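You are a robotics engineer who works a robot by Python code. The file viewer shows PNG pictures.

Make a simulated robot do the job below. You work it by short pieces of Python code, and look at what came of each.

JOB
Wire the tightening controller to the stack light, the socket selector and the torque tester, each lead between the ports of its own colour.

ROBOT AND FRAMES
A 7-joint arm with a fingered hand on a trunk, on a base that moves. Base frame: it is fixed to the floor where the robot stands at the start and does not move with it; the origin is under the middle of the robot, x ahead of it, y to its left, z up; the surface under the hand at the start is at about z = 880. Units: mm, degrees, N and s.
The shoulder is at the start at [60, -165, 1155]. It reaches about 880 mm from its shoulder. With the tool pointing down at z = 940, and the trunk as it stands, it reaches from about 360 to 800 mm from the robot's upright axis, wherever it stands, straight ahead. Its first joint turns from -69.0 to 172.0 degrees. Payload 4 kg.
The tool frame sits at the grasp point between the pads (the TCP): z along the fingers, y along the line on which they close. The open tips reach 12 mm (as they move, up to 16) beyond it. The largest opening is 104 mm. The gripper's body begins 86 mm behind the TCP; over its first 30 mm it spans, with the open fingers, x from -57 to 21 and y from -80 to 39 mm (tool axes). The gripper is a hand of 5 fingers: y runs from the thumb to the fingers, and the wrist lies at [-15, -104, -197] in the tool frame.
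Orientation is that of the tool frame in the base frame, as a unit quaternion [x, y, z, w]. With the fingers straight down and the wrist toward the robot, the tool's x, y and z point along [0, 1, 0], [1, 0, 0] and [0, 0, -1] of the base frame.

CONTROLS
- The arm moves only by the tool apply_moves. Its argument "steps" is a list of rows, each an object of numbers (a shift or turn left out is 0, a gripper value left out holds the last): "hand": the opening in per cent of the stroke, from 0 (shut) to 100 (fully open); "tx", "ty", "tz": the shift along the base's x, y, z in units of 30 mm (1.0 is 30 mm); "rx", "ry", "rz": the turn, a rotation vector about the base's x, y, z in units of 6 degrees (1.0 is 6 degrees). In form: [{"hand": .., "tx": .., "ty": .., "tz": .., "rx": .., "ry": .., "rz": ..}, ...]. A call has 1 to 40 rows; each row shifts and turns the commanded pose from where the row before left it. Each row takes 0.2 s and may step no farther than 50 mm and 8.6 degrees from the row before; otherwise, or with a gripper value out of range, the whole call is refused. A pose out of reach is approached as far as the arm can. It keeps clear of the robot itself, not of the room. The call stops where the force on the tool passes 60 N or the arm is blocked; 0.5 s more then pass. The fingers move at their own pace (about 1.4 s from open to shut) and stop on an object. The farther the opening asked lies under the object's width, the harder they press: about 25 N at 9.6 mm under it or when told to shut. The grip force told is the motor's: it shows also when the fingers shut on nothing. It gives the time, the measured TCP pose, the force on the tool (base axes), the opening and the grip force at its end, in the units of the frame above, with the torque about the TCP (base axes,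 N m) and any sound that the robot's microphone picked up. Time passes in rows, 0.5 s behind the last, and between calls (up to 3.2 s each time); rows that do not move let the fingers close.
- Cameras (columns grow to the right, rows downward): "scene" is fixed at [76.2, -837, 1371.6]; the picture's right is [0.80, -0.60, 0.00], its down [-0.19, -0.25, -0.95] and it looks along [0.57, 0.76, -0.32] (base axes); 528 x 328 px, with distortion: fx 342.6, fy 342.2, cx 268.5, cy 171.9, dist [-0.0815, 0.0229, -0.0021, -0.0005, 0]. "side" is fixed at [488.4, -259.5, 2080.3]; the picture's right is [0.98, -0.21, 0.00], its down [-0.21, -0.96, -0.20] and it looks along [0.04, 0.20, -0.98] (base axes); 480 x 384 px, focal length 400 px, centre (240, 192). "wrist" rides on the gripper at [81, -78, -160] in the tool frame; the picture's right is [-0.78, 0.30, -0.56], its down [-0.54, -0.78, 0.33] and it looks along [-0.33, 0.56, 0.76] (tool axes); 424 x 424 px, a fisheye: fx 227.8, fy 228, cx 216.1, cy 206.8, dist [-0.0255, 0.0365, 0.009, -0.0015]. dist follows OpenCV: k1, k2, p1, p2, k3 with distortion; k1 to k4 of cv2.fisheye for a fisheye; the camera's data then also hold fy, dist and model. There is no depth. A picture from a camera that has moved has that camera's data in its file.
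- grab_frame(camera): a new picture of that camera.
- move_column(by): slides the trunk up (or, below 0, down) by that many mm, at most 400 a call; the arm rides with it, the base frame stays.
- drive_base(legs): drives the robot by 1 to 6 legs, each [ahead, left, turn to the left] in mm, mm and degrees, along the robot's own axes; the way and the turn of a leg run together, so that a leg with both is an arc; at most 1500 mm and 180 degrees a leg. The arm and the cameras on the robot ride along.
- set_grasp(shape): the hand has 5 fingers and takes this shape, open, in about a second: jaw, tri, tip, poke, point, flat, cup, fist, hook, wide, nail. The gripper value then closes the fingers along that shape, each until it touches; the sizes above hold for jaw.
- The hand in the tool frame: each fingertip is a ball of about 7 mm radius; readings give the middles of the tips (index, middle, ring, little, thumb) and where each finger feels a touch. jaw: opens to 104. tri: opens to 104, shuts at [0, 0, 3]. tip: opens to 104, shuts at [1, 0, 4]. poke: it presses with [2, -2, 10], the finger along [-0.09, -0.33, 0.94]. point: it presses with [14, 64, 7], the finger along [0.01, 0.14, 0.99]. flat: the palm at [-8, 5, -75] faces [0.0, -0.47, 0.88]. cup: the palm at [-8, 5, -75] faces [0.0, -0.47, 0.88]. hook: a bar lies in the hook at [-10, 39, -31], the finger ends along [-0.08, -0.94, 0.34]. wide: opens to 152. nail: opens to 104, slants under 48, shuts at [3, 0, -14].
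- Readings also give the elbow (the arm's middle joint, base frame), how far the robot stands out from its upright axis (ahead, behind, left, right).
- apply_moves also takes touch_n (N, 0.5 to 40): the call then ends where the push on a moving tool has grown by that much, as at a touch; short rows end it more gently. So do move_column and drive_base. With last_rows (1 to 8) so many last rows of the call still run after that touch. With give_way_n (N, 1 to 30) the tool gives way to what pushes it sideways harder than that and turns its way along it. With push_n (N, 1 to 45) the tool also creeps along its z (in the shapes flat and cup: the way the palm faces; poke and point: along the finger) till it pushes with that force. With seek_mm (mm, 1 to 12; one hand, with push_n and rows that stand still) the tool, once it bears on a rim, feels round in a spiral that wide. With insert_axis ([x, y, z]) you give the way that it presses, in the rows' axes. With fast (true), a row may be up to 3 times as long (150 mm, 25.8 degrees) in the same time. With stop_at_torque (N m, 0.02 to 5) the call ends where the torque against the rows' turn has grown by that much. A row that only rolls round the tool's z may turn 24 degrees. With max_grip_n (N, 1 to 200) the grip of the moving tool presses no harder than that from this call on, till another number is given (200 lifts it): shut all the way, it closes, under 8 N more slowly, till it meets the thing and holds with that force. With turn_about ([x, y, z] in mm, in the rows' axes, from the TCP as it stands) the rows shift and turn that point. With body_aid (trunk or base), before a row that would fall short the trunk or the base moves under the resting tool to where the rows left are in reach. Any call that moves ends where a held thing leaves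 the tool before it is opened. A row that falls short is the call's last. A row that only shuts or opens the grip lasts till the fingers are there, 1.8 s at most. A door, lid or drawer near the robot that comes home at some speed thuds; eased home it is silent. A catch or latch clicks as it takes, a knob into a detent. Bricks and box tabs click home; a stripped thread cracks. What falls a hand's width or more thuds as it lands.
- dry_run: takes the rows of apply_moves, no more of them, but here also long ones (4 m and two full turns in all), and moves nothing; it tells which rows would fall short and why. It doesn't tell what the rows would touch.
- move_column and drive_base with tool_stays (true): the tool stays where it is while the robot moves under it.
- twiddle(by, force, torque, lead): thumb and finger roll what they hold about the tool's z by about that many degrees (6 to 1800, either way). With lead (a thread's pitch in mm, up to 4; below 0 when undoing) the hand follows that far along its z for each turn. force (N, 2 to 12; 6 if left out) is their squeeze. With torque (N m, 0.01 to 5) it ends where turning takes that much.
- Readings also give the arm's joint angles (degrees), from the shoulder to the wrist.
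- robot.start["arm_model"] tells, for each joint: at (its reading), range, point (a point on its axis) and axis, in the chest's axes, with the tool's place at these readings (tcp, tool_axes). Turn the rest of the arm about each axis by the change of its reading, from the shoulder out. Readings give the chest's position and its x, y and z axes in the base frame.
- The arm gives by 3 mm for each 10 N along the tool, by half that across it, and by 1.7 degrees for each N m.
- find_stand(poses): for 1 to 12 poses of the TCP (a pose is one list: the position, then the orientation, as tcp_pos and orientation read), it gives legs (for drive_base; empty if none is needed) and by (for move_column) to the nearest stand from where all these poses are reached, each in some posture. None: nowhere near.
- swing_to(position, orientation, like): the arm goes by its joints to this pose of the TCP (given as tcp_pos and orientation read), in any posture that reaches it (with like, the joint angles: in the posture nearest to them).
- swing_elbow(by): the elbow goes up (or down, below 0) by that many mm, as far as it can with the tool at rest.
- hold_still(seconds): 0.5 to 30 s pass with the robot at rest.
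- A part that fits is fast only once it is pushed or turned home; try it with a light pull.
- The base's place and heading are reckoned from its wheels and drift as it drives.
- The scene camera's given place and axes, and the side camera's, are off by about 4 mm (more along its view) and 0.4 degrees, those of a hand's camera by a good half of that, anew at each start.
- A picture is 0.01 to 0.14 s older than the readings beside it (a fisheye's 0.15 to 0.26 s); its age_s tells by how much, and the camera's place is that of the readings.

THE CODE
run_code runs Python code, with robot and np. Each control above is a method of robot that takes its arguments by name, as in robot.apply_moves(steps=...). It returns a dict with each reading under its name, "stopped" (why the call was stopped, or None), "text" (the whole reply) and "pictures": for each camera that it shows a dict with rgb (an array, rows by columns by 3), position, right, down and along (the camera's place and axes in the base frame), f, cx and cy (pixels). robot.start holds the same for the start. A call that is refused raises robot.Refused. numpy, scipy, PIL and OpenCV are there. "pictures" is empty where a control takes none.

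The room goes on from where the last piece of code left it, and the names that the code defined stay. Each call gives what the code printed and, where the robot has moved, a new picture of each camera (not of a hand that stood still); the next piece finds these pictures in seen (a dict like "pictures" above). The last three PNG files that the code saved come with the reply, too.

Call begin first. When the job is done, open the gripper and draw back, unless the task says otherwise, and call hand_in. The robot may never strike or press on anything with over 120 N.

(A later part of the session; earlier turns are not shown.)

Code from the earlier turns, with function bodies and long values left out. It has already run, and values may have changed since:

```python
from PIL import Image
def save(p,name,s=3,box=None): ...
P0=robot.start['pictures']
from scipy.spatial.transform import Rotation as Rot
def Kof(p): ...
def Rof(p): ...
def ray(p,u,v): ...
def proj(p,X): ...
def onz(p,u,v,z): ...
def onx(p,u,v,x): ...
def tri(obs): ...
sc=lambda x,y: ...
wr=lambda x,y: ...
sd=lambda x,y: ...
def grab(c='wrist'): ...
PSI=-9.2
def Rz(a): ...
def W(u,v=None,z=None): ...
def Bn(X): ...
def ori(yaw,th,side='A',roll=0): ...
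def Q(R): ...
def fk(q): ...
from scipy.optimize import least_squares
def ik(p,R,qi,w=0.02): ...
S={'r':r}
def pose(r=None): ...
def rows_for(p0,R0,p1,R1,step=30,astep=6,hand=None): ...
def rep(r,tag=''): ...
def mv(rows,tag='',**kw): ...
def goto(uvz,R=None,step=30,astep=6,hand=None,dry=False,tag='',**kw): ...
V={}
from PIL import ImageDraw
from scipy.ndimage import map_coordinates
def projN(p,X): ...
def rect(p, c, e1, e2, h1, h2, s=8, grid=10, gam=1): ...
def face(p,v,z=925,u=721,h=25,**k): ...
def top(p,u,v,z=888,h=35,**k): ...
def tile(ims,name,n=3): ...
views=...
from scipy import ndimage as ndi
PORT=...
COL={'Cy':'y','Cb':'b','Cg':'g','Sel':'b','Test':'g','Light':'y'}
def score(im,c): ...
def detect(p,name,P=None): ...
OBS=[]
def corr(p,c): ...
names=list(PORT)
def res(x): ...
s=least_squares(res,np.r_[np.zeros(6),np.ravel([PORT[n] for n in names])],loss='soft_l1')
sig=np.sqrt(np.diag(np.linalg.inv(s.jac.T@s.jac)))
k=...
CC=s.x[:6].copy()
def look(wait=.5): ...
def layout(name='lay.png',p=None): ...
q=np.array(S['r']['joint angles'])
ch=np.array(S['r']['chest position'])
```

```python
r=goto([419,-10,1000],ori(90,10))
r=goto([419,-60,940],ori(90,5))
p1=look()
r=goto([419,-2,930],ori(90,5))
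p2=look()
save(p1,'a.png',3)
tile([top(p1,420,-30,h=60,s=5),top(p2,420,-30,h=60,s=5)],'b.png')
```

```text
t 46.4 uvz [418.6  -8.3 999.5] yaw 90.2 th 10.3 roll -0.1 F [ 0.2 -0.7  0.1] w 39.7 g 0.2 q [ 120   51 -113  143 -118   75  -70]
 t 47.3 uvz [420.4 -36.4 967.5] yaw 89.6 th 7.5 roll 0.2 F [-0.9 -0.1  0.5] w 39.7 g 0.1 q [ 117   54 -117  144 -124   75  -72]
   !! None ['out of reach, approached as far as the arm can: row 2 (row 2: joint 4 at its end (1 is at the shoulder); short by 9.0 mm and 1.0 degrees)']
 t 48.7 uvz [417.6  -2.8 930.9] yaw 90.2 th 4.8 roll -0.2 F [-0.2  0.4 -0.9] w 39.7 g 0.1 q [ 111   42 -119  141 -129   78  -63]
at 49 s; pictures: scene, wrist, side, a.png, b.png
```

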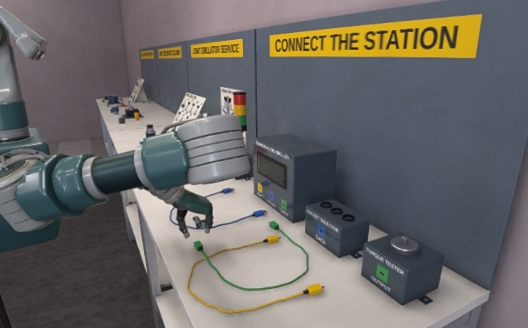

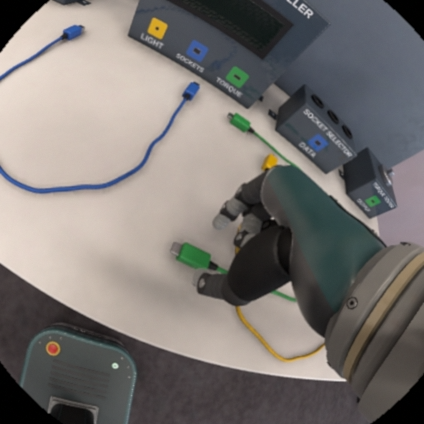

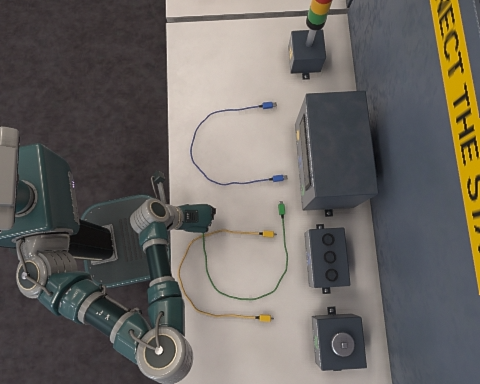

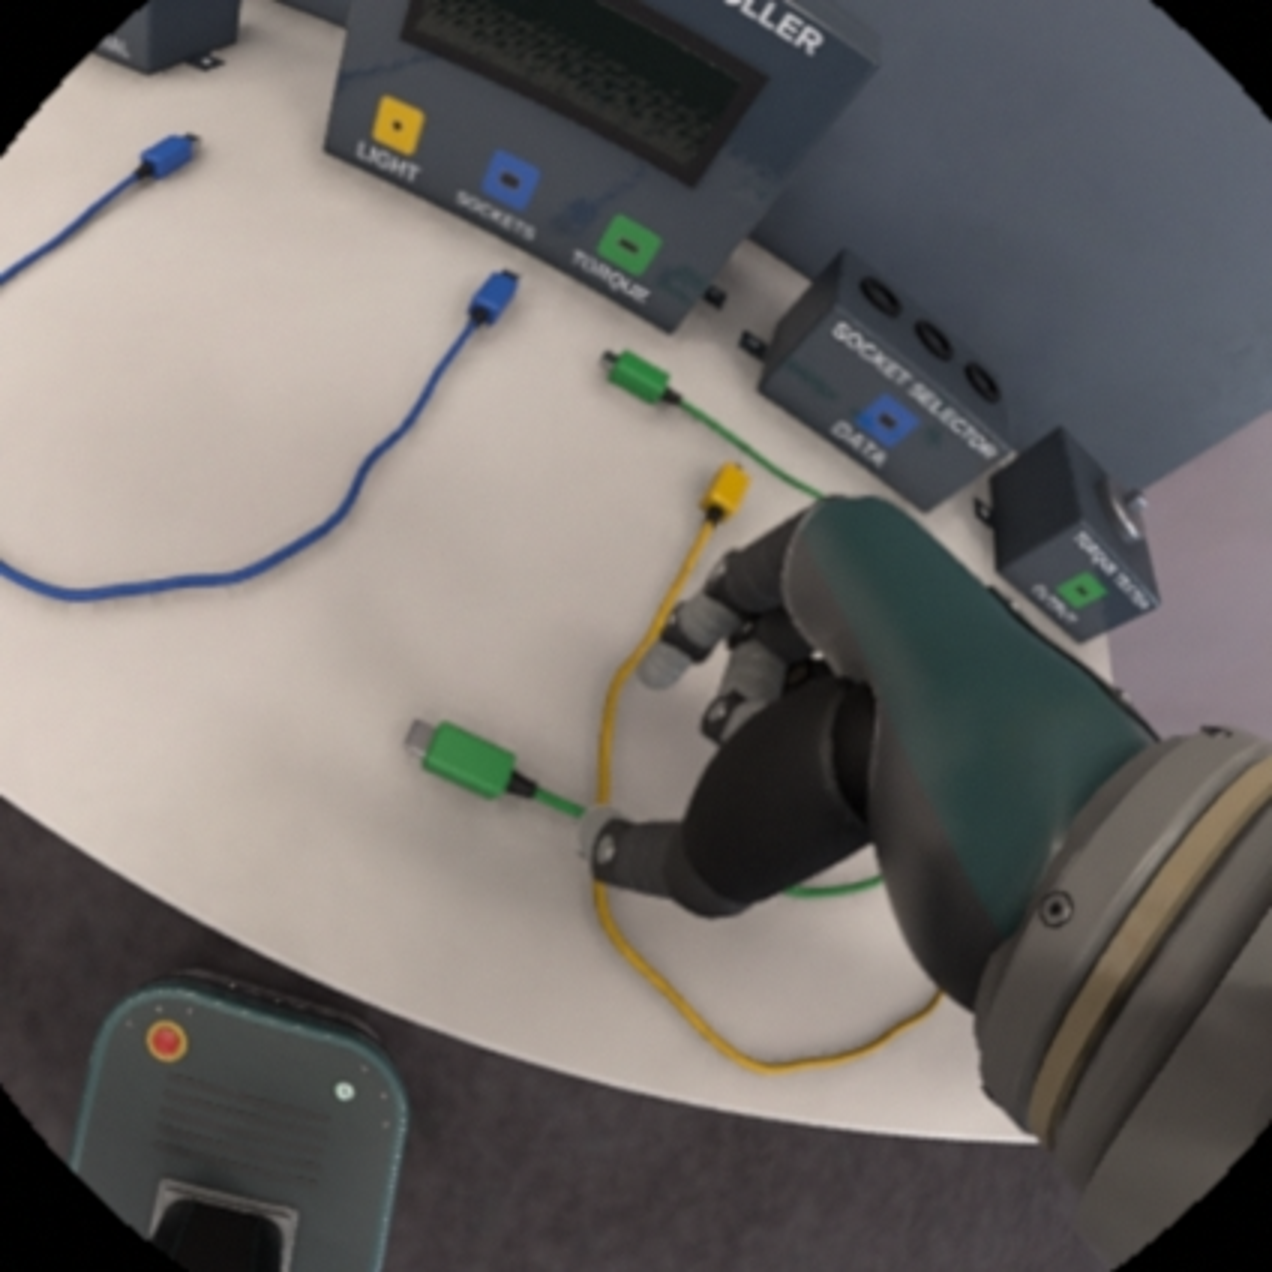

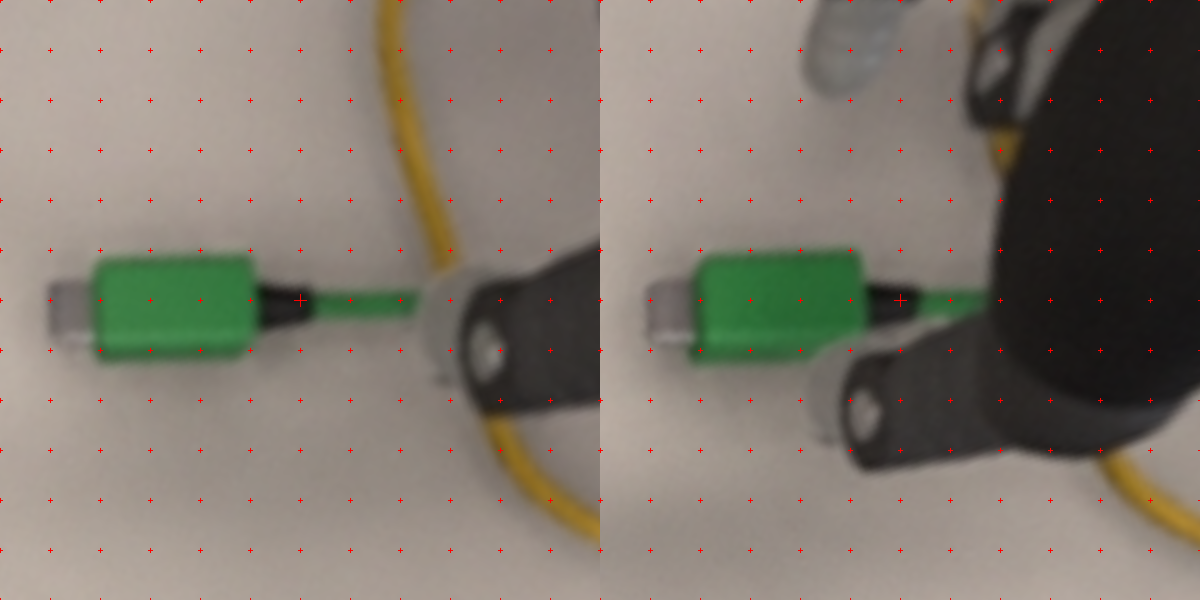

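```python
r=goto([470,-70,940],ori(70,5))
p3=look()
tile([top(p3,420,-60,z=884,h=35),top(corr(V[6],CC),420,-60,z=884,h=35)],'b.png')
```

```text
t 50.5 uvz [471.7 -71.6 938.9] yaw 69.9 th 5.1 roll 0.1 F [ 0.6 -0.3 -0.6] w 39.7 g 0.0 q [ 112   51 -119  135 -125   84  -60]
at 51 s; pictures: scene, wrist, side, b.png
```

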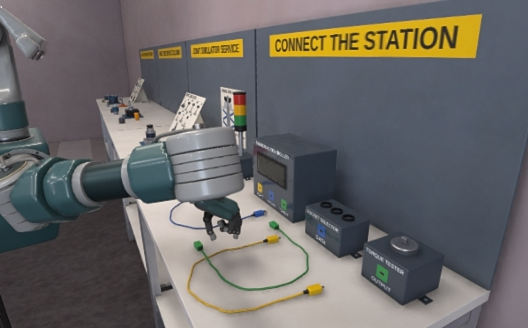

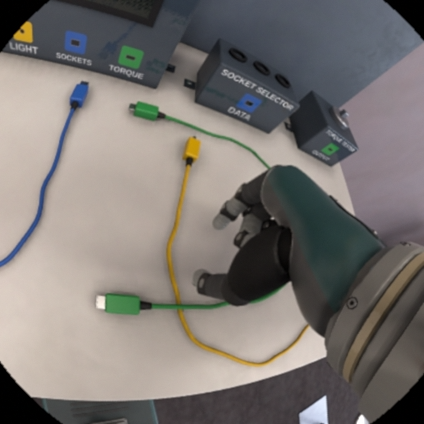

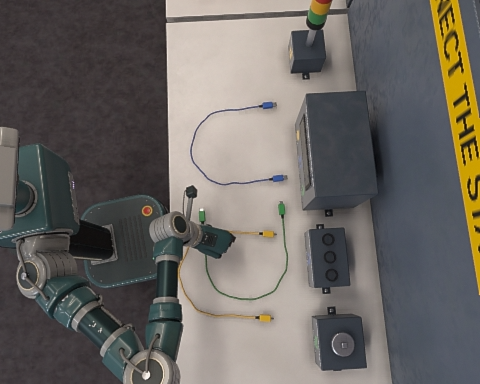

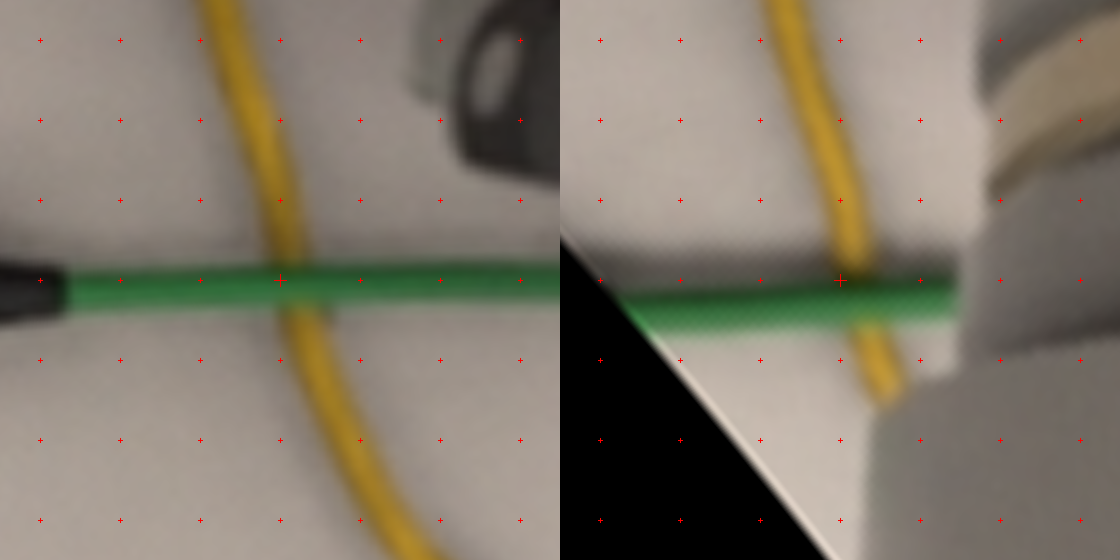

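```python
r=goto([418.5,-5.5,930],ori(91.5,3),hand=34)
r=goto([418.5,-5.5,905],ori(91.5,3))
r=goto([418.5,-5.5,885],step=2,touch_n=3)
print(r['text'])
p=look(); save(p,'a.png',5,(130,160,310,340))
```

```text
t 52.4 uvz [415.8  -4.9 930.3] yaw 91.2 th 2.8 roll 0.0 F [-0.2 -0.2 -0.2] w 35.7 g 0.0 q [ 112   41 -119  141 -128   79  -64]
 t 53.0 uvz [419.6  -5.6 906.4] yaw 91.8 th 2.8 roll 0.1 F [ 0.7 -0.9 -0.3] w 35.7 g 0.0 q [ 108   41 -122  140 -134   78  -63]
 t 55.5 uvz [418.5  -6.3 891.3] yaw 92.0 th 2.9 roll -0.1 F [-0.3 -0.2  1.9] w 35.1 g 0.1 q [ 106   41 -123  140 -137   78  -62]
   !! stopped in row 10: the force on the tool changed by as much as was asked; the commanded pose now lies on the row's line, as far along as the tool got ['touch: [[3.0, 26.7, 12.4], -, -, -, [4.0, -29.0, 12.2]]', "stopped in row 10: the force on the tool changed by as much as was asked; the commanded pose now lies on the row's line, as far along as the tool got"]
time_s: 55.5
tcp_pos: [412.1, -73.1, 891.3]
orientation: [0.75, 0.661, 0.02, -0.016]
contact_force: [-0.3, -0.2, 1.9]
ft_torque: [0.01, -0.02, 0.01]
width: 35.1
grasp_force: 0.1
shape: tip
fingertips: [[-0.3, 25.6, 4.3], [-9.3, -4.5, -46.7], [-25.4, -7.1, -55.8], [-36.0, -8.9, -61.9], [0.5, -26.2, 3.0]]
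touch: [[3.0, 26.7, 12.4], -, -, -, [4.0, -29.0, 12.2]]
joint angles: [105.6, 40.6, -122.7, 139.6, -137.0, 78.1, -62.3]
elbow: [323.8, -371.4, 1221.1]
joints allow a turn about the tool's z of: [280.0, -60.0]
trunk travel left (down, up): [-652.0, 258.0]
robot x, y, heading: [-2.5, -0.7, 0.1]
stands out: [462.0, 240.0, 240.0, 452.0]
chest position: [1.9, -2.0, 1157.4]
chest axes: [[1.0, 0.0001, -0.0021], [-0.0001, 1.0, 0.0022], [0.0021, -0.0022, 1.0]]
stopped in row 10: the force on the tool changed by as much as was asked; the commanded pose now lies on the row's line, as far along as the tool got
at 56 s; pictures: scene, wrist, side, a.png
```

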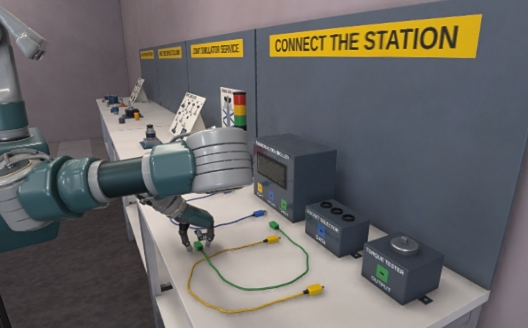

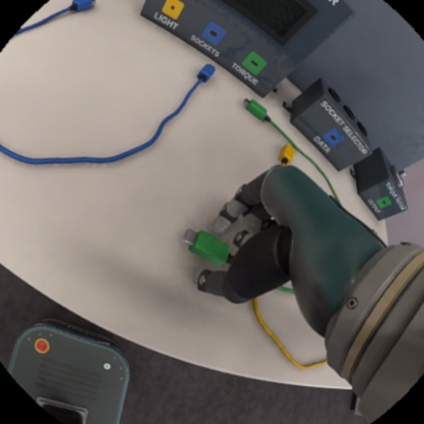

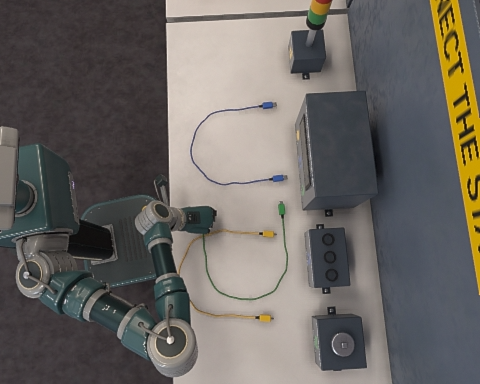

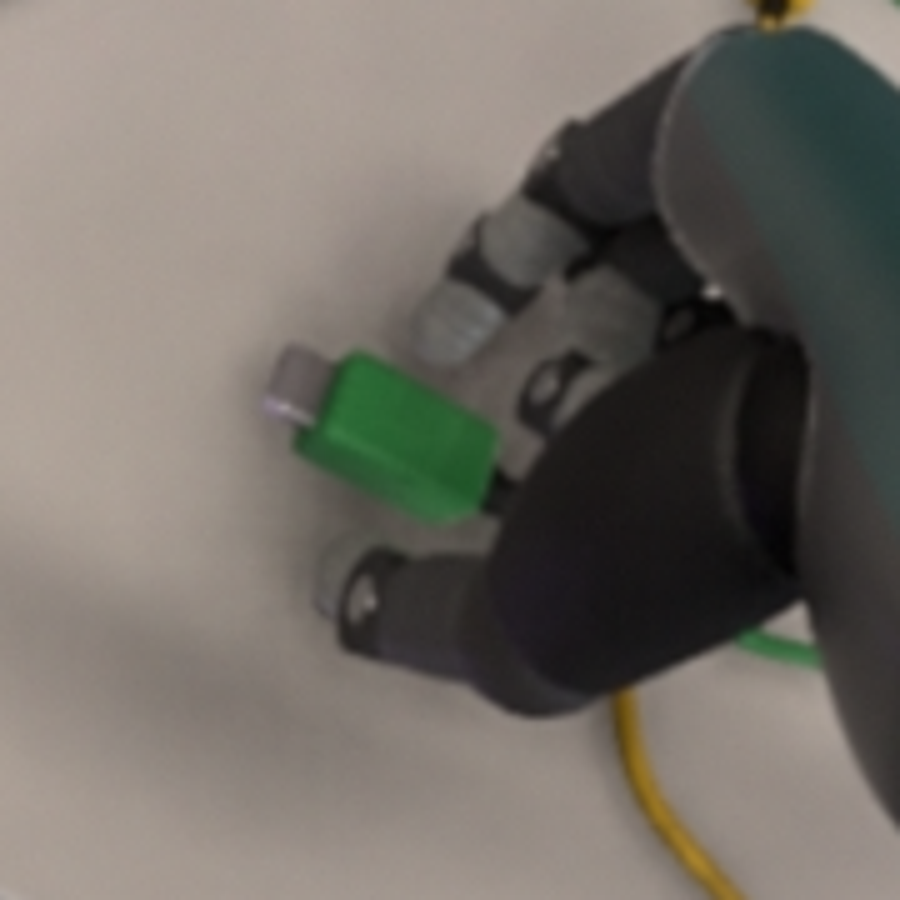

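```python
pg0=p
r=mv([{'tz':0.8/30}])
r=mv([{'hand':20},{'hand':14},{'hand':0},{}],max_grip_n=20)
print(r['fingertips'])
pg1=look()
r=goto(Bn(pose()[0])+[0,0,40],step=8)
pg2=look();print(r['fingertips'])
def crop(p,box=(150,190,270,310),s=5): return Image.fromarray(p['rgb']).crop(box).resize(((box[2]-box[0])*s,(box[3]-box[1])*s),Image.BICUBIC)
tile([crop(pg1),crop(pg2)],'a.png')
```

```text
t 56.4 uvz [419.3  -6.1 891.5] yaw 91.8 th 2.9 roll 0.0 F [-1.4  0.6  0.5] w 35.0 g 0.1 q [ 106   41 -123  140 -137   78  -62]
 t 58.8 uvz [419.2  -5.9 891.8] yaw 91.8 th 2.9 roll 0.0 F [ 0.2 -0.2  0.2] w 15.1 g 19.8 q [ 106   41 -123  140 -137   78  -62]
   !! None ['touch: [[0.5, 8.8, 3.8], -, -, -, [0.5, -8.7, 2.4]]']
[[1.2, 12.2, 2.9], [-7.7, -3.3, -57.9], [-25.5, -6.6, -64.3], [-37.0, -5.3, -70.5], [-1.4, -13.1, 2.3]]
 t 60.7 uvz [418.3  -4.8 932.7] yaw 91.8 th 2.9 roll 0.0 F [-0.  -0.4  0.2] w 15.1 g 20.1 q [ 111   42 -119  141 -128   79  -66]
   !! None ['touch: [[0.1, 9.4, 2.7], -, -, -, [0.2, -9.0, 1.8]]']
[[1.2, 12.2, 2.9], [-8.6, -1.3, -58.4], [-25.6, -4.7, -66.1], [-36.7, -4.4, -71.0], [0.5, -14.1, 1.4]]
at 61 s; pictures: scene, wrist, side, a.png
```

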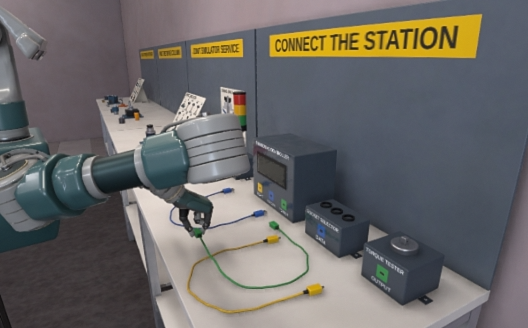

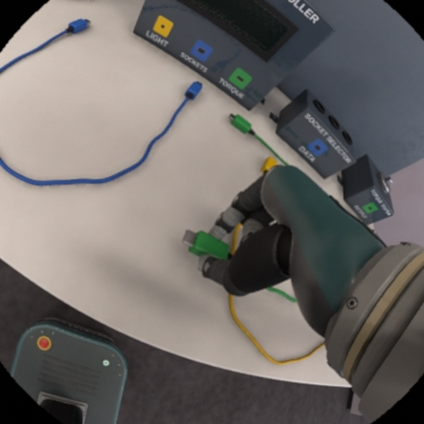

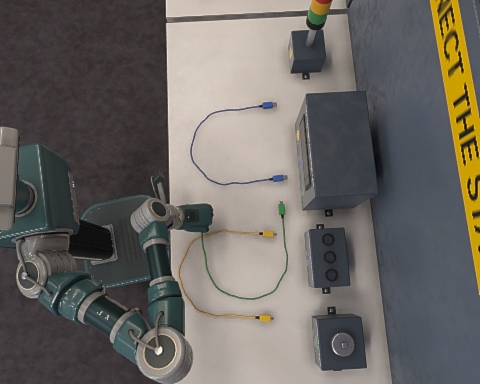

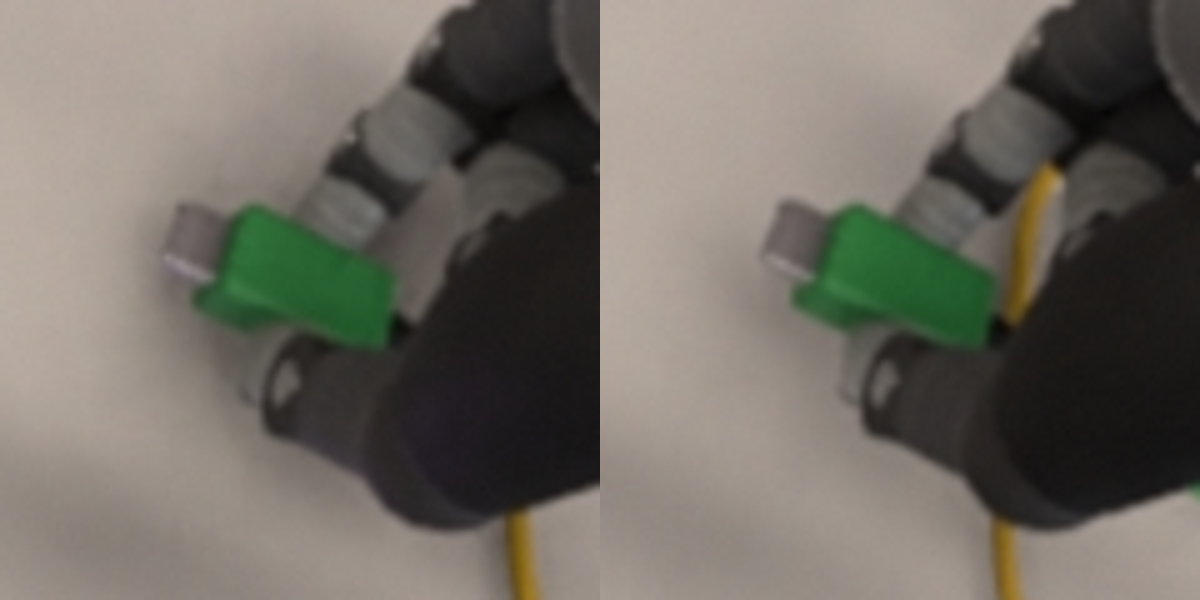

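```python
r=goto([470,-50,945],ori(55,3),step=15,astep=5)
r=goto([555,-130,930],ori(10,3),step=15,astep=5)
pg3=look();layout()
```

```text
t 63.9 uvz [469.7 -50.8 945. ] yaw 54.9 th 3.3 roll -0.0 F [-0.8  0.6 -0.3] w 14.8 g 20.6 q [ 111   40 -116  130 -114   94  -45]
   !! None ['touch: [[0.8, 9.0, 2.6], -, -, -, [1.2, -9.7, 2.1]]']
 t 66.2 uvz [ 556.1 -131.2  929.7] yaw 10.0 th 2.6 roll 0.2 F [-0.2 -0.  -0.5] w 14.7 g 20.2 q [ 106   39 -116  103 -101  103  -29]
   !! None ['touch: [[0.9, 9.3, 2.9], -, -, -, [0.9, -9.0, 2.0]]']
at 67 s; pictures: scene, wrist, side, lay.png
```

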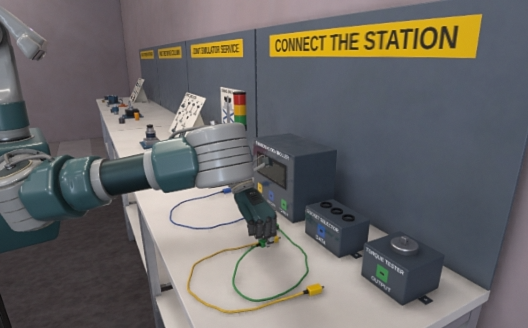

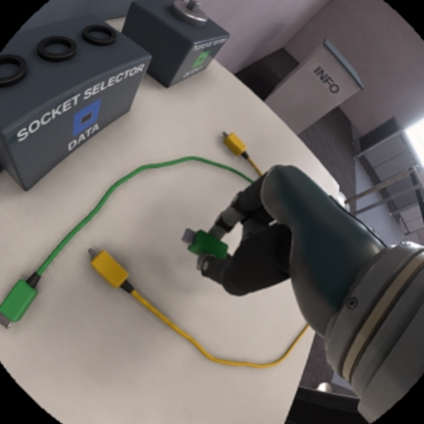

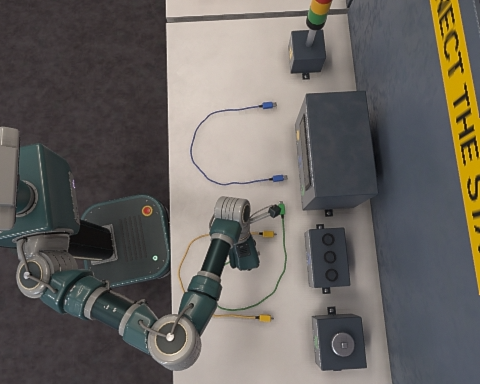

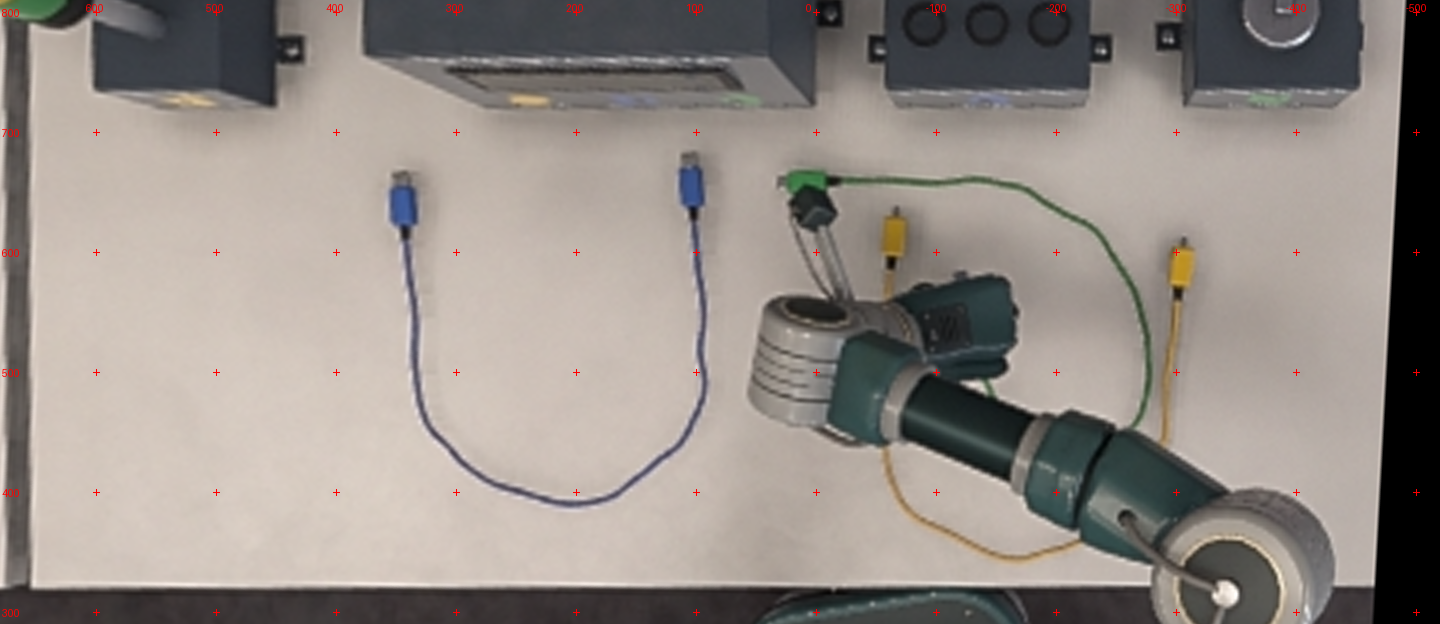

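```python
def here(): return Bn(pose()[0])
r=goto([570,-135,902],ori(10,3),step=10)
r=goto([570,-135,886],step=2,touch_n=2.5)
r=mv([{'hand':34},{}])
r=goto(here()+[0,0,60],step=15)
r=goto([600,-60,1000],ori(0,38))
layout()
```

```text
t 67.9 uvz [ 569.6 -131.5  902.9] yaw 10.1 th 3.0 roll -0.1 F [0.1 0.3 0.9] w 14.7 g 19.8 q [ 103   38 -118  100 -104  100  -30]
   !! None ['touch: [[0.3, 9.7, 3.6], -, -, -, [1.9, -9.5, 2.3]]']
 t 69.9 uvz [ 569.8 -135.2  892.5] yaw 10.1 th 3.0 roll -0.1 F [-0.3 -0.8  0.3] w 15.0 g 20.0 q [ 102   38 -118   99 -105   99  -30]
   !! stopped in row 7: the force on the tool changed by as much as was asked; the commanded pose now lies on the row's line, as far along as the tool got ['touch: [[0.9, 9.0, 3.0], -, -, -, [0.6, -8.8, 1.9]]', "stopped in row 7: the force on the tool changed by as much as was asked; the commanded pose now lies on the row's line, as far along as the tool got"]
 t 71.7 uvz [ 569.7 -135.1  892.6] yaw 10.1 th 3.0 roll -0.1 F [-0.1  0.3  0.2] w 38.8 g 0.1 q [ 102   38 -118   99 -105   99  -30]
 t 73.1 uvz [ 569.2 -133.7  952.5] yaw 10.1 th 3.1 roll -0.0 F [ 0.5  0.1 -0.9] w 38.9 g 0.0 q [ 108   39 -115  100 -101  104  -33]
 t 74.9 uvz [601.2 -61.2 999.5] yaw -0.3 th 38.2 roll -0.0 F [ 0.2  0.6 -0.1] w 38.9 g 0.0 q [ 111   28 -118  107 -113  105    6]
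at 75 s; pictures: scene, wrist, side, lay.png
```

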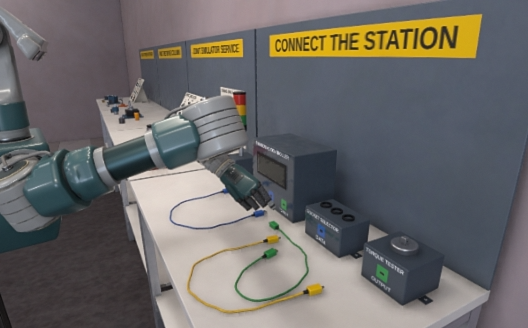

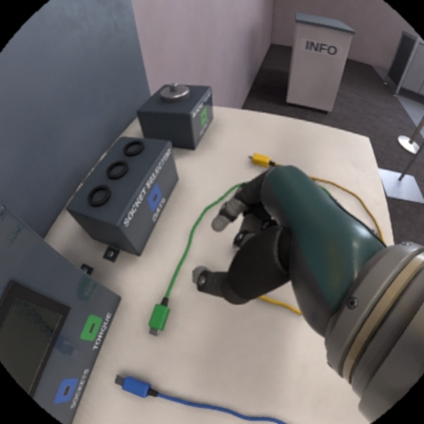

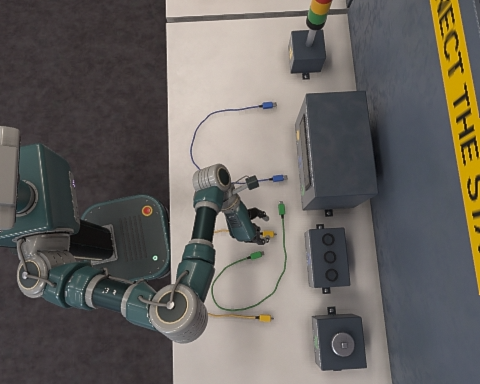

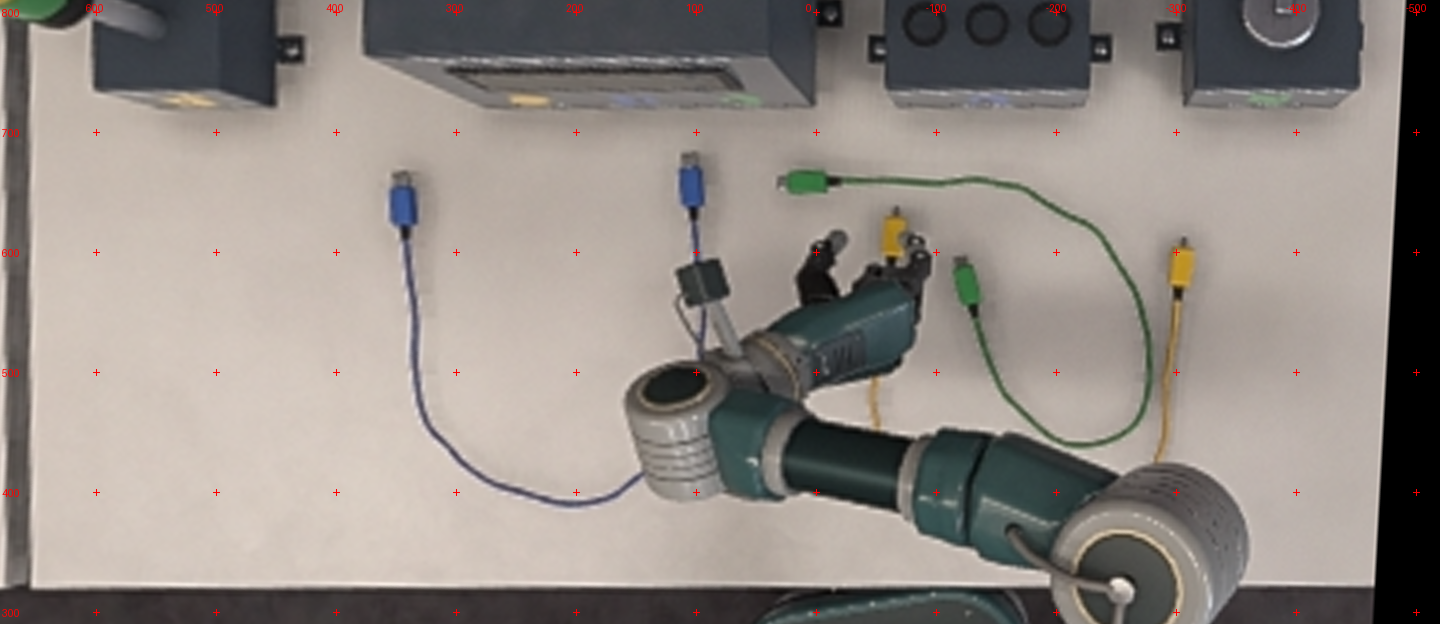

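```python
q=np.array(S['r']['joint angles'])
for bv,hd in ((300,0),(380,0),(380,-9),(300,10)):
    print('stand',bv,hd)
    chp=W(0,bv,1155);Rh=Rz(hd)
    for nm,P,th in (('light',(700,497,924),38),('light0',(700,497,924),10),('blueA',(639,343,890),38),('Cy',(700,222,924),38),('Cb',(700,137,924),38),('blueB',(657,103,890),38),('yelA',(616,-66,890),38),('yelB',(591,-305,890),38)):
        qq,e=ik(Rh.T@(W(P)-chp),Rh.T@ori(0,th),q);print('  ',nm,qq,round(e,1),Bn(Rh@fk(qq)[2][3]+chp))
```

```text
stand 300 0
   light [  81.3  -23.   -91.3   21.4 -144.    95.3  -23.1] 8.7 [ 356.   345.9 1109.6]
   light0 [  86.4  -23.   -90.3   12.5 -125.3   96.9  -45.4] 45.2 [ 358.8  346.5 1136.6]
   blueA [  97.5    6.8 -122.8   79.9 -113.8   95.5    8.1] 0.0 [ 419.7  179.5 1189.7]
   Cy [  99.2   24.4 -119.7   82.4 -122.8   91.1   -4.8] 0.0 [ 412.4   75.8 1197.2]
   Cb [  98.    37.7 -117.    88.6 -130.1   89.3   -9.7] 0.0 [ 388.1    1.9 1186.4]
   blueB [  94.3   45.7 -116.8   98.6 -136.4   90.7   -5.5] 0.0 [ 366.   -39.5 1166.2]
   yelA [  76.2   74.1  -94.6  105.4 -150.1   81.9  -23.4] 0.0 [ 241.2 -151.4 1127.9]
   yelB [  26.5   89.4  -47.    81.5 -142.4   47.7  -45.4] 0.0 [ 156.9 -183.6 1145.7]
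stand 380 0
   light [  91.8   -6.8 -114.4   49.  -117.9   95.7  -10.2] 0.0 [ 404.2  339.5 1158.3]
   light0 [  87.   -20.6 -101.3    7.3 -115.3   98.4  -51.8] 13.3 [ 367.2  414.1 1135.7]
   blueA [  99.3   19.3 -124.2   91.  -119.1   94.     8.5] 0.0 [ 417.4  185.1 1197.9]
   Cy [  98.1   36.9 -117.2   88.3 -129.7   89.4   -9.3] 0.0 [ 389.9   86.  1187.3]
   Cb [  94.9   49.4 -112.    90.8 -136.7   86.2  -17.1] 0.0 [ 353.7   23.3 1169.2]
   blueB [  88.9   58.  -109.3   99.4 -143.4   86.5  -14.7] 0.0 [ 320.4  -14.8 1146.1]
   yelA [  64.4   80.8  -81.7   99.1 -150.2   71.5  -31.7] 0.0 [ 202.7  -88.7 1126.8]
   yelB [  43.2   86.4  -62.5   63.5 -131.8   36.9  -61.7] 0.0 [ 169.4 -100.  1134.1]
stand 380 -9
   light [  87.   -21.2 -109.    33.7 -125.2   93.5  -18.8] 0.1 [ 366.6  358.9 1133.1]
   light0 [  86.2  -23.   -90.2   19.  -126.4   98.   -47.6] 33.8 [ 361.6  369.8 1135.4]
   blueA [  97.4    7.9 -121.8   83.9 -119.3   92.6    4.5] 0.0 [ 395.2  188.7 1189.9]
   Cy [  97.5   23.6 -117.2   81.1 -127.4   86.4  -11.3] 0.0 [ 375.    98.7 1189.1]
   Cb [  95.7   35.5 -114.    84.2 -133.6   83.   -17.5] 0.0 [ 345.    36.1 1177.1]
   blueB [  91.8   44.  -113.4   93.6 -140.1   83.7  -14.1] 0.0 [ 315.7   -4.6 1156.8]
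   yelA [  78.7   67.8  -96.    94.8 -149.1   71.6  -31.7] 0.0 [ 202.6  -89.2 1125.6]
   yelB [  68.    74.3  -82.6   60.3 -133.9   40.   -64.6] 0.0 [ 162.8 -104.1 1117.1]
stand 300 10
   light [  89.    -7.9 -113.2   36.5 -118.    97.5  -12.4] 0.0 [ 401.4  336.5 1142.7]
   light0 [  87.2  -16.2 -101.7    7.1 -113.3   99.2  -47.1] 24.7 [ 372.7  377.7 1136.3]
   blueA [  99.7   19.5 -125.6   88.  -113.3   96.6   12.8] 0.0 [ 444.7  178.6 1199.9]
   Cy [ 100.    39.2 -119.9   90.2 -125.4   94.3   -2.6] 0.0 [ 430.3   64.3 1194.4]
   Cb [  97.    53.3 -114.6   95.5 -134.    93.    -9.7] 0.0 [ 398.4  -10.6 1174.7]
   blueB [  90.5   61.6 -111.8  104.7 -140.6   94.2   -6.7] 0.0 [ 371.1  -50.2 1150.6]
   yelA [  41.9   88.3  -62.3  109.5 -150.3   80.   -21.5] 0.0 [ 243.2 -146.9 1141.4]
   yelB [  22.2  104.5  -63.6   83.2 -139.9   35.1  -26.6] 0.0 [ 200.5 -155.6 1222.1]
at 75 s; pictures: none, as the robot has not moved
```

```python
d=W(0,360,0)
r=rep(robot.drive_base(legs=[[float(d[0]),float(d[1]),0]]));print(r['robot x, y, heading'])
def ports(p,which=None):
    for n in which or PORT:
        d=detect(p,n)
        if d is not None: print('  ',n,'delta patch',(d[0]-PORT[n])[1:],'hole',(d[1]-PORT[n])[1:],round(d[2]))
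p=look();ports(p)
r=goto([620,130,980],ori(0,38))
p4=look();ports(p4)
tile([top(p4,657,103,z=886)],'a.png')
```

```text
t 77.7 uvz [598.3 300.2 999.7] yaw -0.1 th 38.1 roll 0.1 F [-0.3 -0.4  1.1] w 38.9 g 0.1 q [ 111   28 -118  106 -113  105    6]
[54.1, 355.4, 0.0]
   Cy delta patch [4.2 0.7] hole [3.9 0.1] 1021
   Cb delta patch [4.4 0.7] hole [4.  0.1] 1125
   Cg delta patch [5.8 0.5] hole [6.9 0.1] 1101
   Sel delta patch [ 2.2 -1.2] hole [ 2.7 -1.4] 1199
   Light delta patch [ 3.1 -2.4] hole [ 3.5 -3. ] 1072
 t 79.7 uvz [619.5 130.4 981.4] yaw 0.0 th 38.2 roll 0.1 F [ 0.5 -0.3  0.9] w 38.9 g 0.0 q [ 115   53 -128  112 -128   93   -7]
   Cy delta patch [ 0.6 -3. ] hole [ 0.7 -3.6] 1040
   Cb delta patch [-0.6 -3.2] hole [-0.6 -3.8] 1080
   Cg delta patch [-1.  -3.5] hole [-1.6 -4.3] 1081
   Test delta patch [-11.5  -5.2] hole [-15.3   0.1] 1126
at 80 s; pictures: scene, wrist, side, a.png
```

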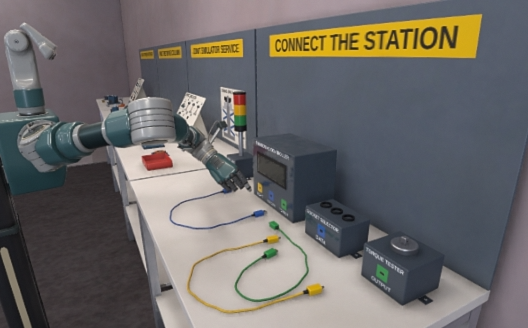

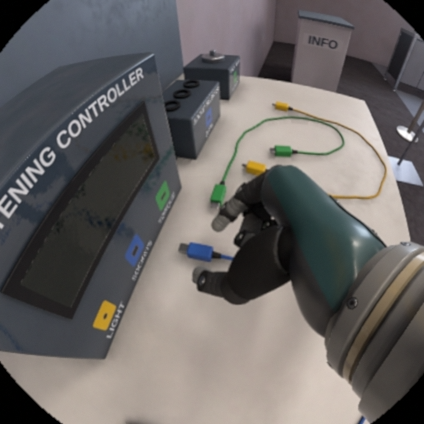

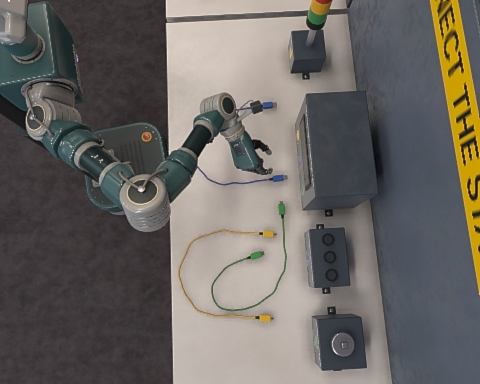

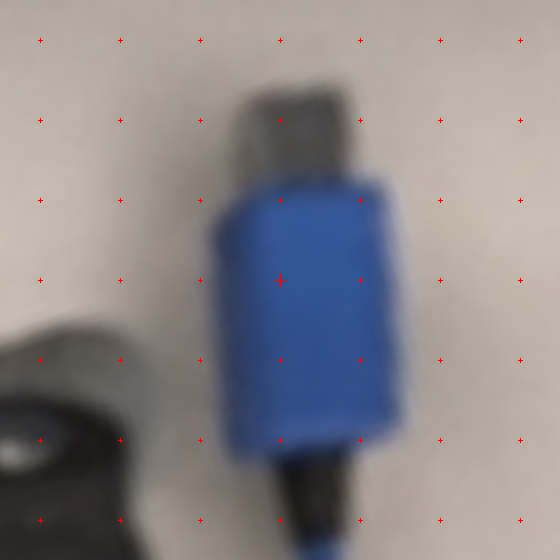

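```python
from scipy.spatial import ConvexHull
from itertools import product
ZT=879.5
DIM={'g':[31,18,14],'b':[31,18,14],'y':[31,18,14]}
NOSE={'g':[9.5,12,4.5],'b':[11,11.7,7],'y':[9,5,5]}
SG=np.array(list(product([-1,1],repeat=3)),float)
def bodypts(D,ch=1.2):
    h=np.array(D)/2;o=[]
    for i in range(3):
        e=h-ch;e[i]=h[i];o.append(SG*e)
    return np.vstack(o)
def nscore(rgb,c):
    a=rgb.astype(float);return score(a,c)
def edgeobs(p,c,X,R,D,rng=4,inhand=False):
    # X,R in base frame. returns edge points, normals
    uv=projN(p,X+bodypts(D)@R.T);H=uv[ConvexHull(uv).vertices];sm=nscore(p['rgb'],c);lum=p['rgb'].astype(float)@[.299,.587,.114]
    out=[];ts=np.arange(-rng,rng+.01,.25)
    for a,b in zip(H,np.roll(H,-1,0)):
        L=np.linalg.norm(b-a)
        if L<4: continue
        t=(b-a)/L;n=np.array([t[1],-t[0]])
        for f in np.arange(1.5,L-1.4,1.):
            q=a+t*f;pp=q+ts[:,None]*n
            pr=map_coordinates(sm,[pp[:,1],pp[:,0]],order=1)
            hi=pr[:8].max();lo=pr[-4:].mean()
            if hi-lo<25 or hi<20: continue
            k=np.where(pr>(hi+lo)/2)[0][-1]
            if k>=len(ts)-1: continue
            tt=ts[k]+.25*(pr[k]-(hi+lo)/2)/(pr[k]-pr[k+1])
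            e=q+tt*n
            if 'r' in p:
                pt,Rt=pose(p['r']);th=np.array(p['r']['fingertips'][4]);tp=proj(p,pt+Rt@th)
                if np.linalg.norm(e-tp)<13.5 or (e[0]>tp[0] and e[1]>tp[1]-13) or (e[0]>227 and e[1]>165): continue
            out.append((e,n))
    return out
def edgeres(p,X,R,D,obs):
    uv=projN(p,X+bodypts(D)@R.T);eq=ConvexHull(uv).equations
    E=np.array([o[0] for o in obs]);return (E@eq[:,:2].T+eq[:,2]).max(1)
def PR(yaw,pitch=0,roll=0): return Rz(PSI+yaw)@Rot.from_euler('YX',[-pitch,roll],degrees=True).as_matrix()
def fit_table(ps,c,u,v,yaw,dims=False):
    x=np.r_[u,v,yaw,DIM[c]].astype(float)
    for rng in (7,5,4,3):
        f=lambda x:(W(x[0],x[1],ZT+x[5]/2),PR(x[2]),x[3:6])
        ob=[edgeobs(p,c,*f(x),rng=rng) for p in ps]
        def rs(y):
            X,R,D=f(y);return np.r_[np.concatenate([edgeres(p,X,R,D,o) for p,o in zip(ps,ob) if o])/.4,(y[3:]-DIM[c])/(3 if dims else .01)]
        s=least_squares(rs,x,loss='cauchy');x=s.x
    return x,[len(o) for o in ob],np.median(abs(s.fun))*.4
def drawplug(p,c,X,R,box=None,s=6,extra=None,gam=1):
    if box is None:
        cu=np.round(proj(p,X+R[:,0]*8)).astype(int);box=(cu[0]-45,cu[1]-45,cu[0]+45,cu[1]+45)
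    pp=p if gam==1 else {'rgb':(255*(p['rgb']/255.)**gam).astype(np.uint8)}
    im=crop(pp,box,s);d=ImageDraw.Draw(im);T=lambda P:tuple((proj(p,P)+.5-box[:2])*s)
    D=np.array(DIM[c],float);N=np.array(NOSE[c],float)
    for cen,h,col in ((X,D/2,(255,255,255)),(X+R[:,0]*(D[0]+N[0])/2,N/2,(255,0,255))):
        for a in SG:
            for i in range(3):
                if a[i]<0:
                    b=a.copy();b[i]=1;d.line([T(cen+R@(a*h)),T(cen+R@(b*h))],fill=col)
    for ln in extra or []: d.line([T(P) for P in ln],fill=(255,60,0))
    return im
xg,n,e=fit_table([p1,p2,p3,pg0],'g',418.5,-5.5,91,True);print(xg,n,e)
Vc={k:corr(V[k],CC) for k in V}
xb,n,e=fit_table([Vc[2],Vc[3],Vc[4],Vc[5],Vc[6]],'b',653,99,3,True);print(xb,n,e)
xy,n,e=fit_table([Vc[7],Vc[12],p3,pg3],'y',613,-67,-3,True);print(xy,n,e)
tile([drawplug(p,c,W(x[0],x[1],ZT+x[5]/2),PR(x[2]),s=5) for c,x,ps in (('g',xg,[p1,p3,pg0]),('b',xb,[Vc[2],Vc[3],Vc[6]]),('y',xy,[Vc[7],Vc[12],pg3])) for p in ps],'a.png')
```

```text
[418.3  -4.6  91.8  30.1  15.8  17.3] [67, 59, 80, 77] 0.2604930582435827
[653.6 100.1   4.   27.6  16.9  17.5] [64, 76, 54, 56, 55] 0.15306964826098124
[612.  -68.2  -6.2  30.9  15.8  17.6] [72, 56, 49, 87] 0.23584803518951958
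at 80 s; pictures: a.png
```

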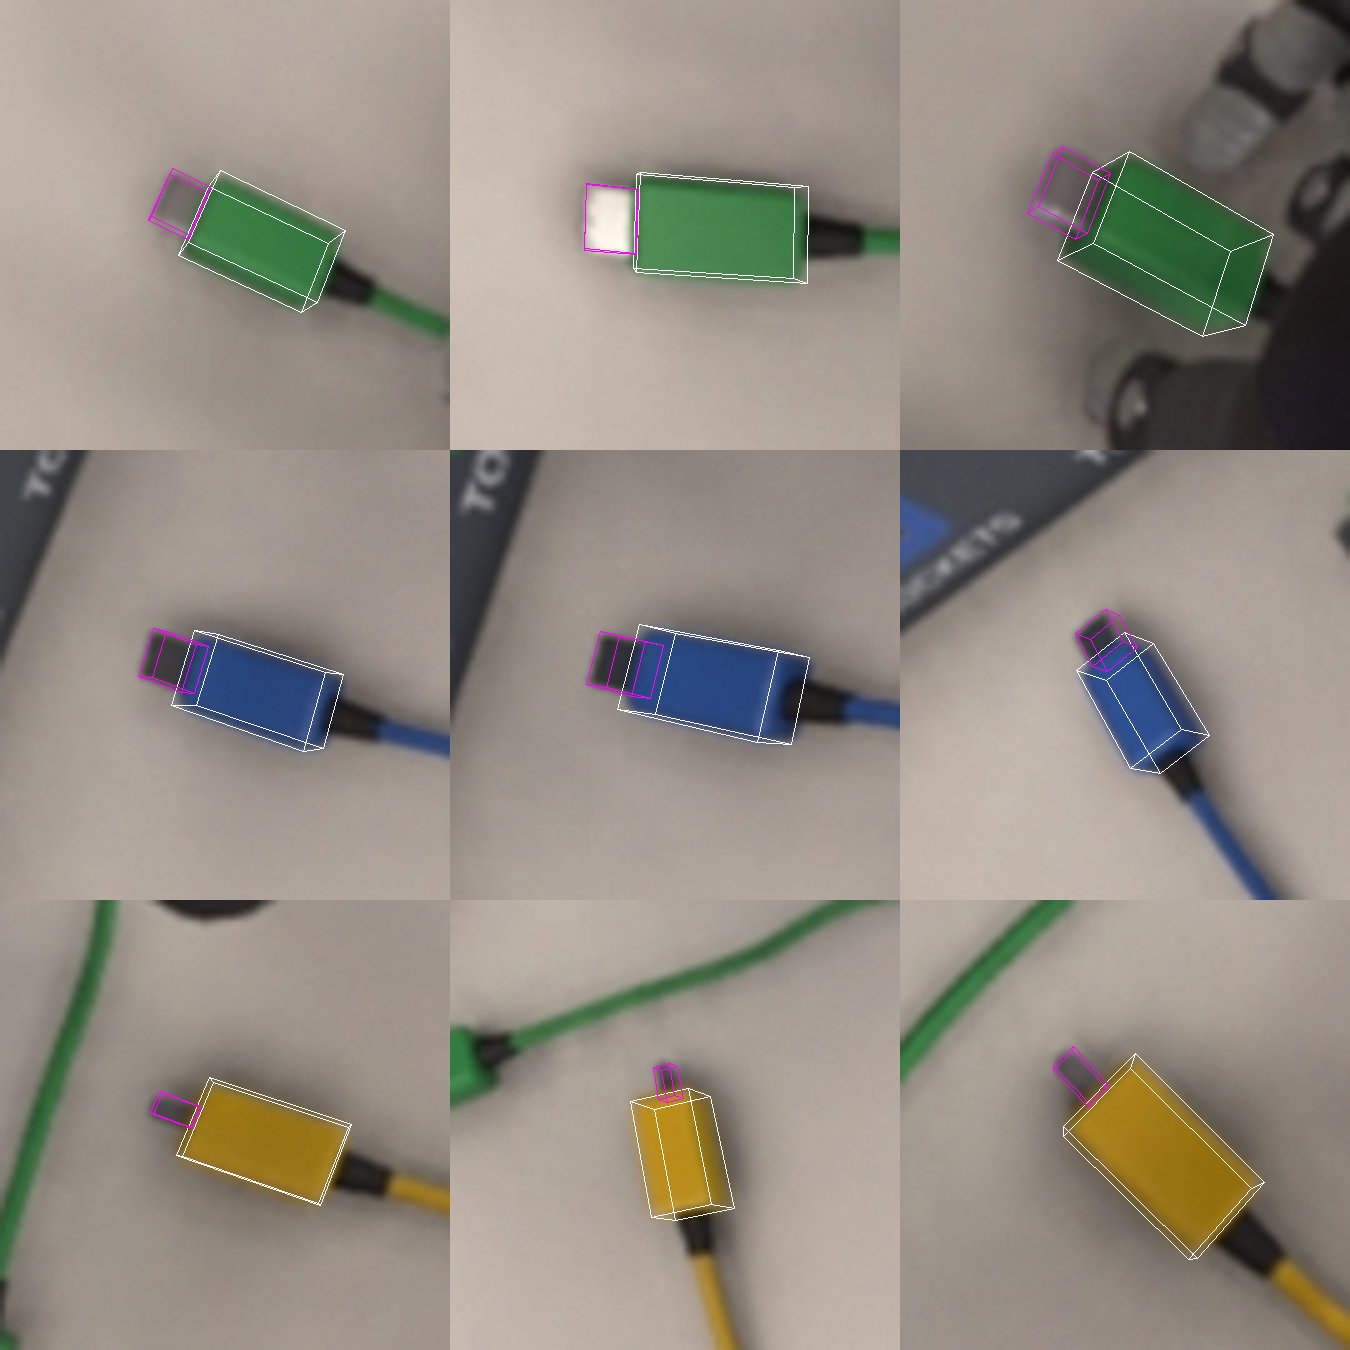

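```python
DIM={'g':[30,16,16.5],'b':[28.5,16.3,16.5],'y':[30.5,16,16.5]}
NOSE={'g':[9,12,4.5],'b':[12,11.7,7],'y':[9,5.5,5.5]}
TIP=np.array([0.3,0,3.2])
def gpos(u,v,z,R): return np.array([u,v,z])-Bn(R@TIP)
def approach(c,u,v,yaw,th,back=2,hand=34,name='a.png'):
    R=ori(yaw,th);a=np.array([np.cos(np.radians(yaw)),np.sin(np.radians(yaw))])
    goto(gpos(u-back*a[0],v-back*a[1],925,R),R,hand=hand)
    p=look();x,n,e=fit_table([p],c,u,v,yaw);print('plug',x[:3],n,e)
    u,v,yaw=x[:3];R=ori(yaw,th);a=np.array([np.cos(np.radians(yaw)),np.sin(np.radians(yaw))])
    im1=drawplug(p,c,W(u,v,ZT+x[5]/2),PR(yaw),s=6)
    goto(gpos(u-back*a[0],v-back*a[1],899,R),R,step=10)
    p=look();x,n,e=fit_table([p],c,u,v,yaw);print('plug',x[:3],n,e)
    im2=drawplug(p,c,W(x[0],x[1],ZT+x[5]/2),PR(x[2]),s=6)
    tile([im1,im2],name)
    S['plug']=(c,x[0],x[1],x[2],th,back)
    return x
def descend():
    c,u,v,yaw,th,back=S['plug'];R=ori(yaw,th);a=np.array([np.cos(np.radians(yaw)),np.sin(np.radians(yaw))])
    goto(gpos(u-back*a[0],v-back*a[1],896,R),R,step=4)
    return goto(gpos(u-back*a[0],v-back*a[1],882,R),R,step=1.5,touch_n=2.5)
x=approach('b',654,100,4,38)
r=descend()
```

```text
t 81.2 uvz [650.3 100.5 926. ] yaw 4.3 th 37.9 roll -0.1 F [-0.2  0.1  0.5] w 38.9 g 0.1 q [ 107   56 -127  106 -137   83  -12]
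plug [652.8 101.5   3.8] [35] 0.03519384826167027
 t 82.8 uvz [649.9 101.6 902. ] yaw 3.7 th 38.0 roll -0.1 F [-0.4 -0.1 -0.4] w 38.9 g 0.1 q [ 104   55 -128  104 -139   82   -9]
plug [653.1 100.6   4.1] [60] 0.06691369270967584
 t 84.2 uvz [649.   98.5 897.6] yaw 3.9 th 37.8 roll 0.0 F [-0.2 -0.5 -0.5] w 38.9 g 0.0 q [ 101   56 -125  104 -140   83   -9]
 t 85.9 uvz [647.6 101.5 892. ] yaw 4.3 th 38.5 roll -0.0 F [-0.8  0.6  2.8] w 36.1 g 0.1 q [ 100   56 -126  104 -141   82   -8]
   !! stopped in row 6: the force on the tool changed by as much as was asked; the commanded pose now lies on the row's line, as far along as the tool got ['touch: [-, -, -, -, [-4.3, -28.4, 12.1]]', "stopped in row 6: the force on the tool changed by as much as was asked; the commanded pose now lies on the row's line, as far along as the tool got"]
at 86 s; pictures: scene, wrist, side, a.png
```

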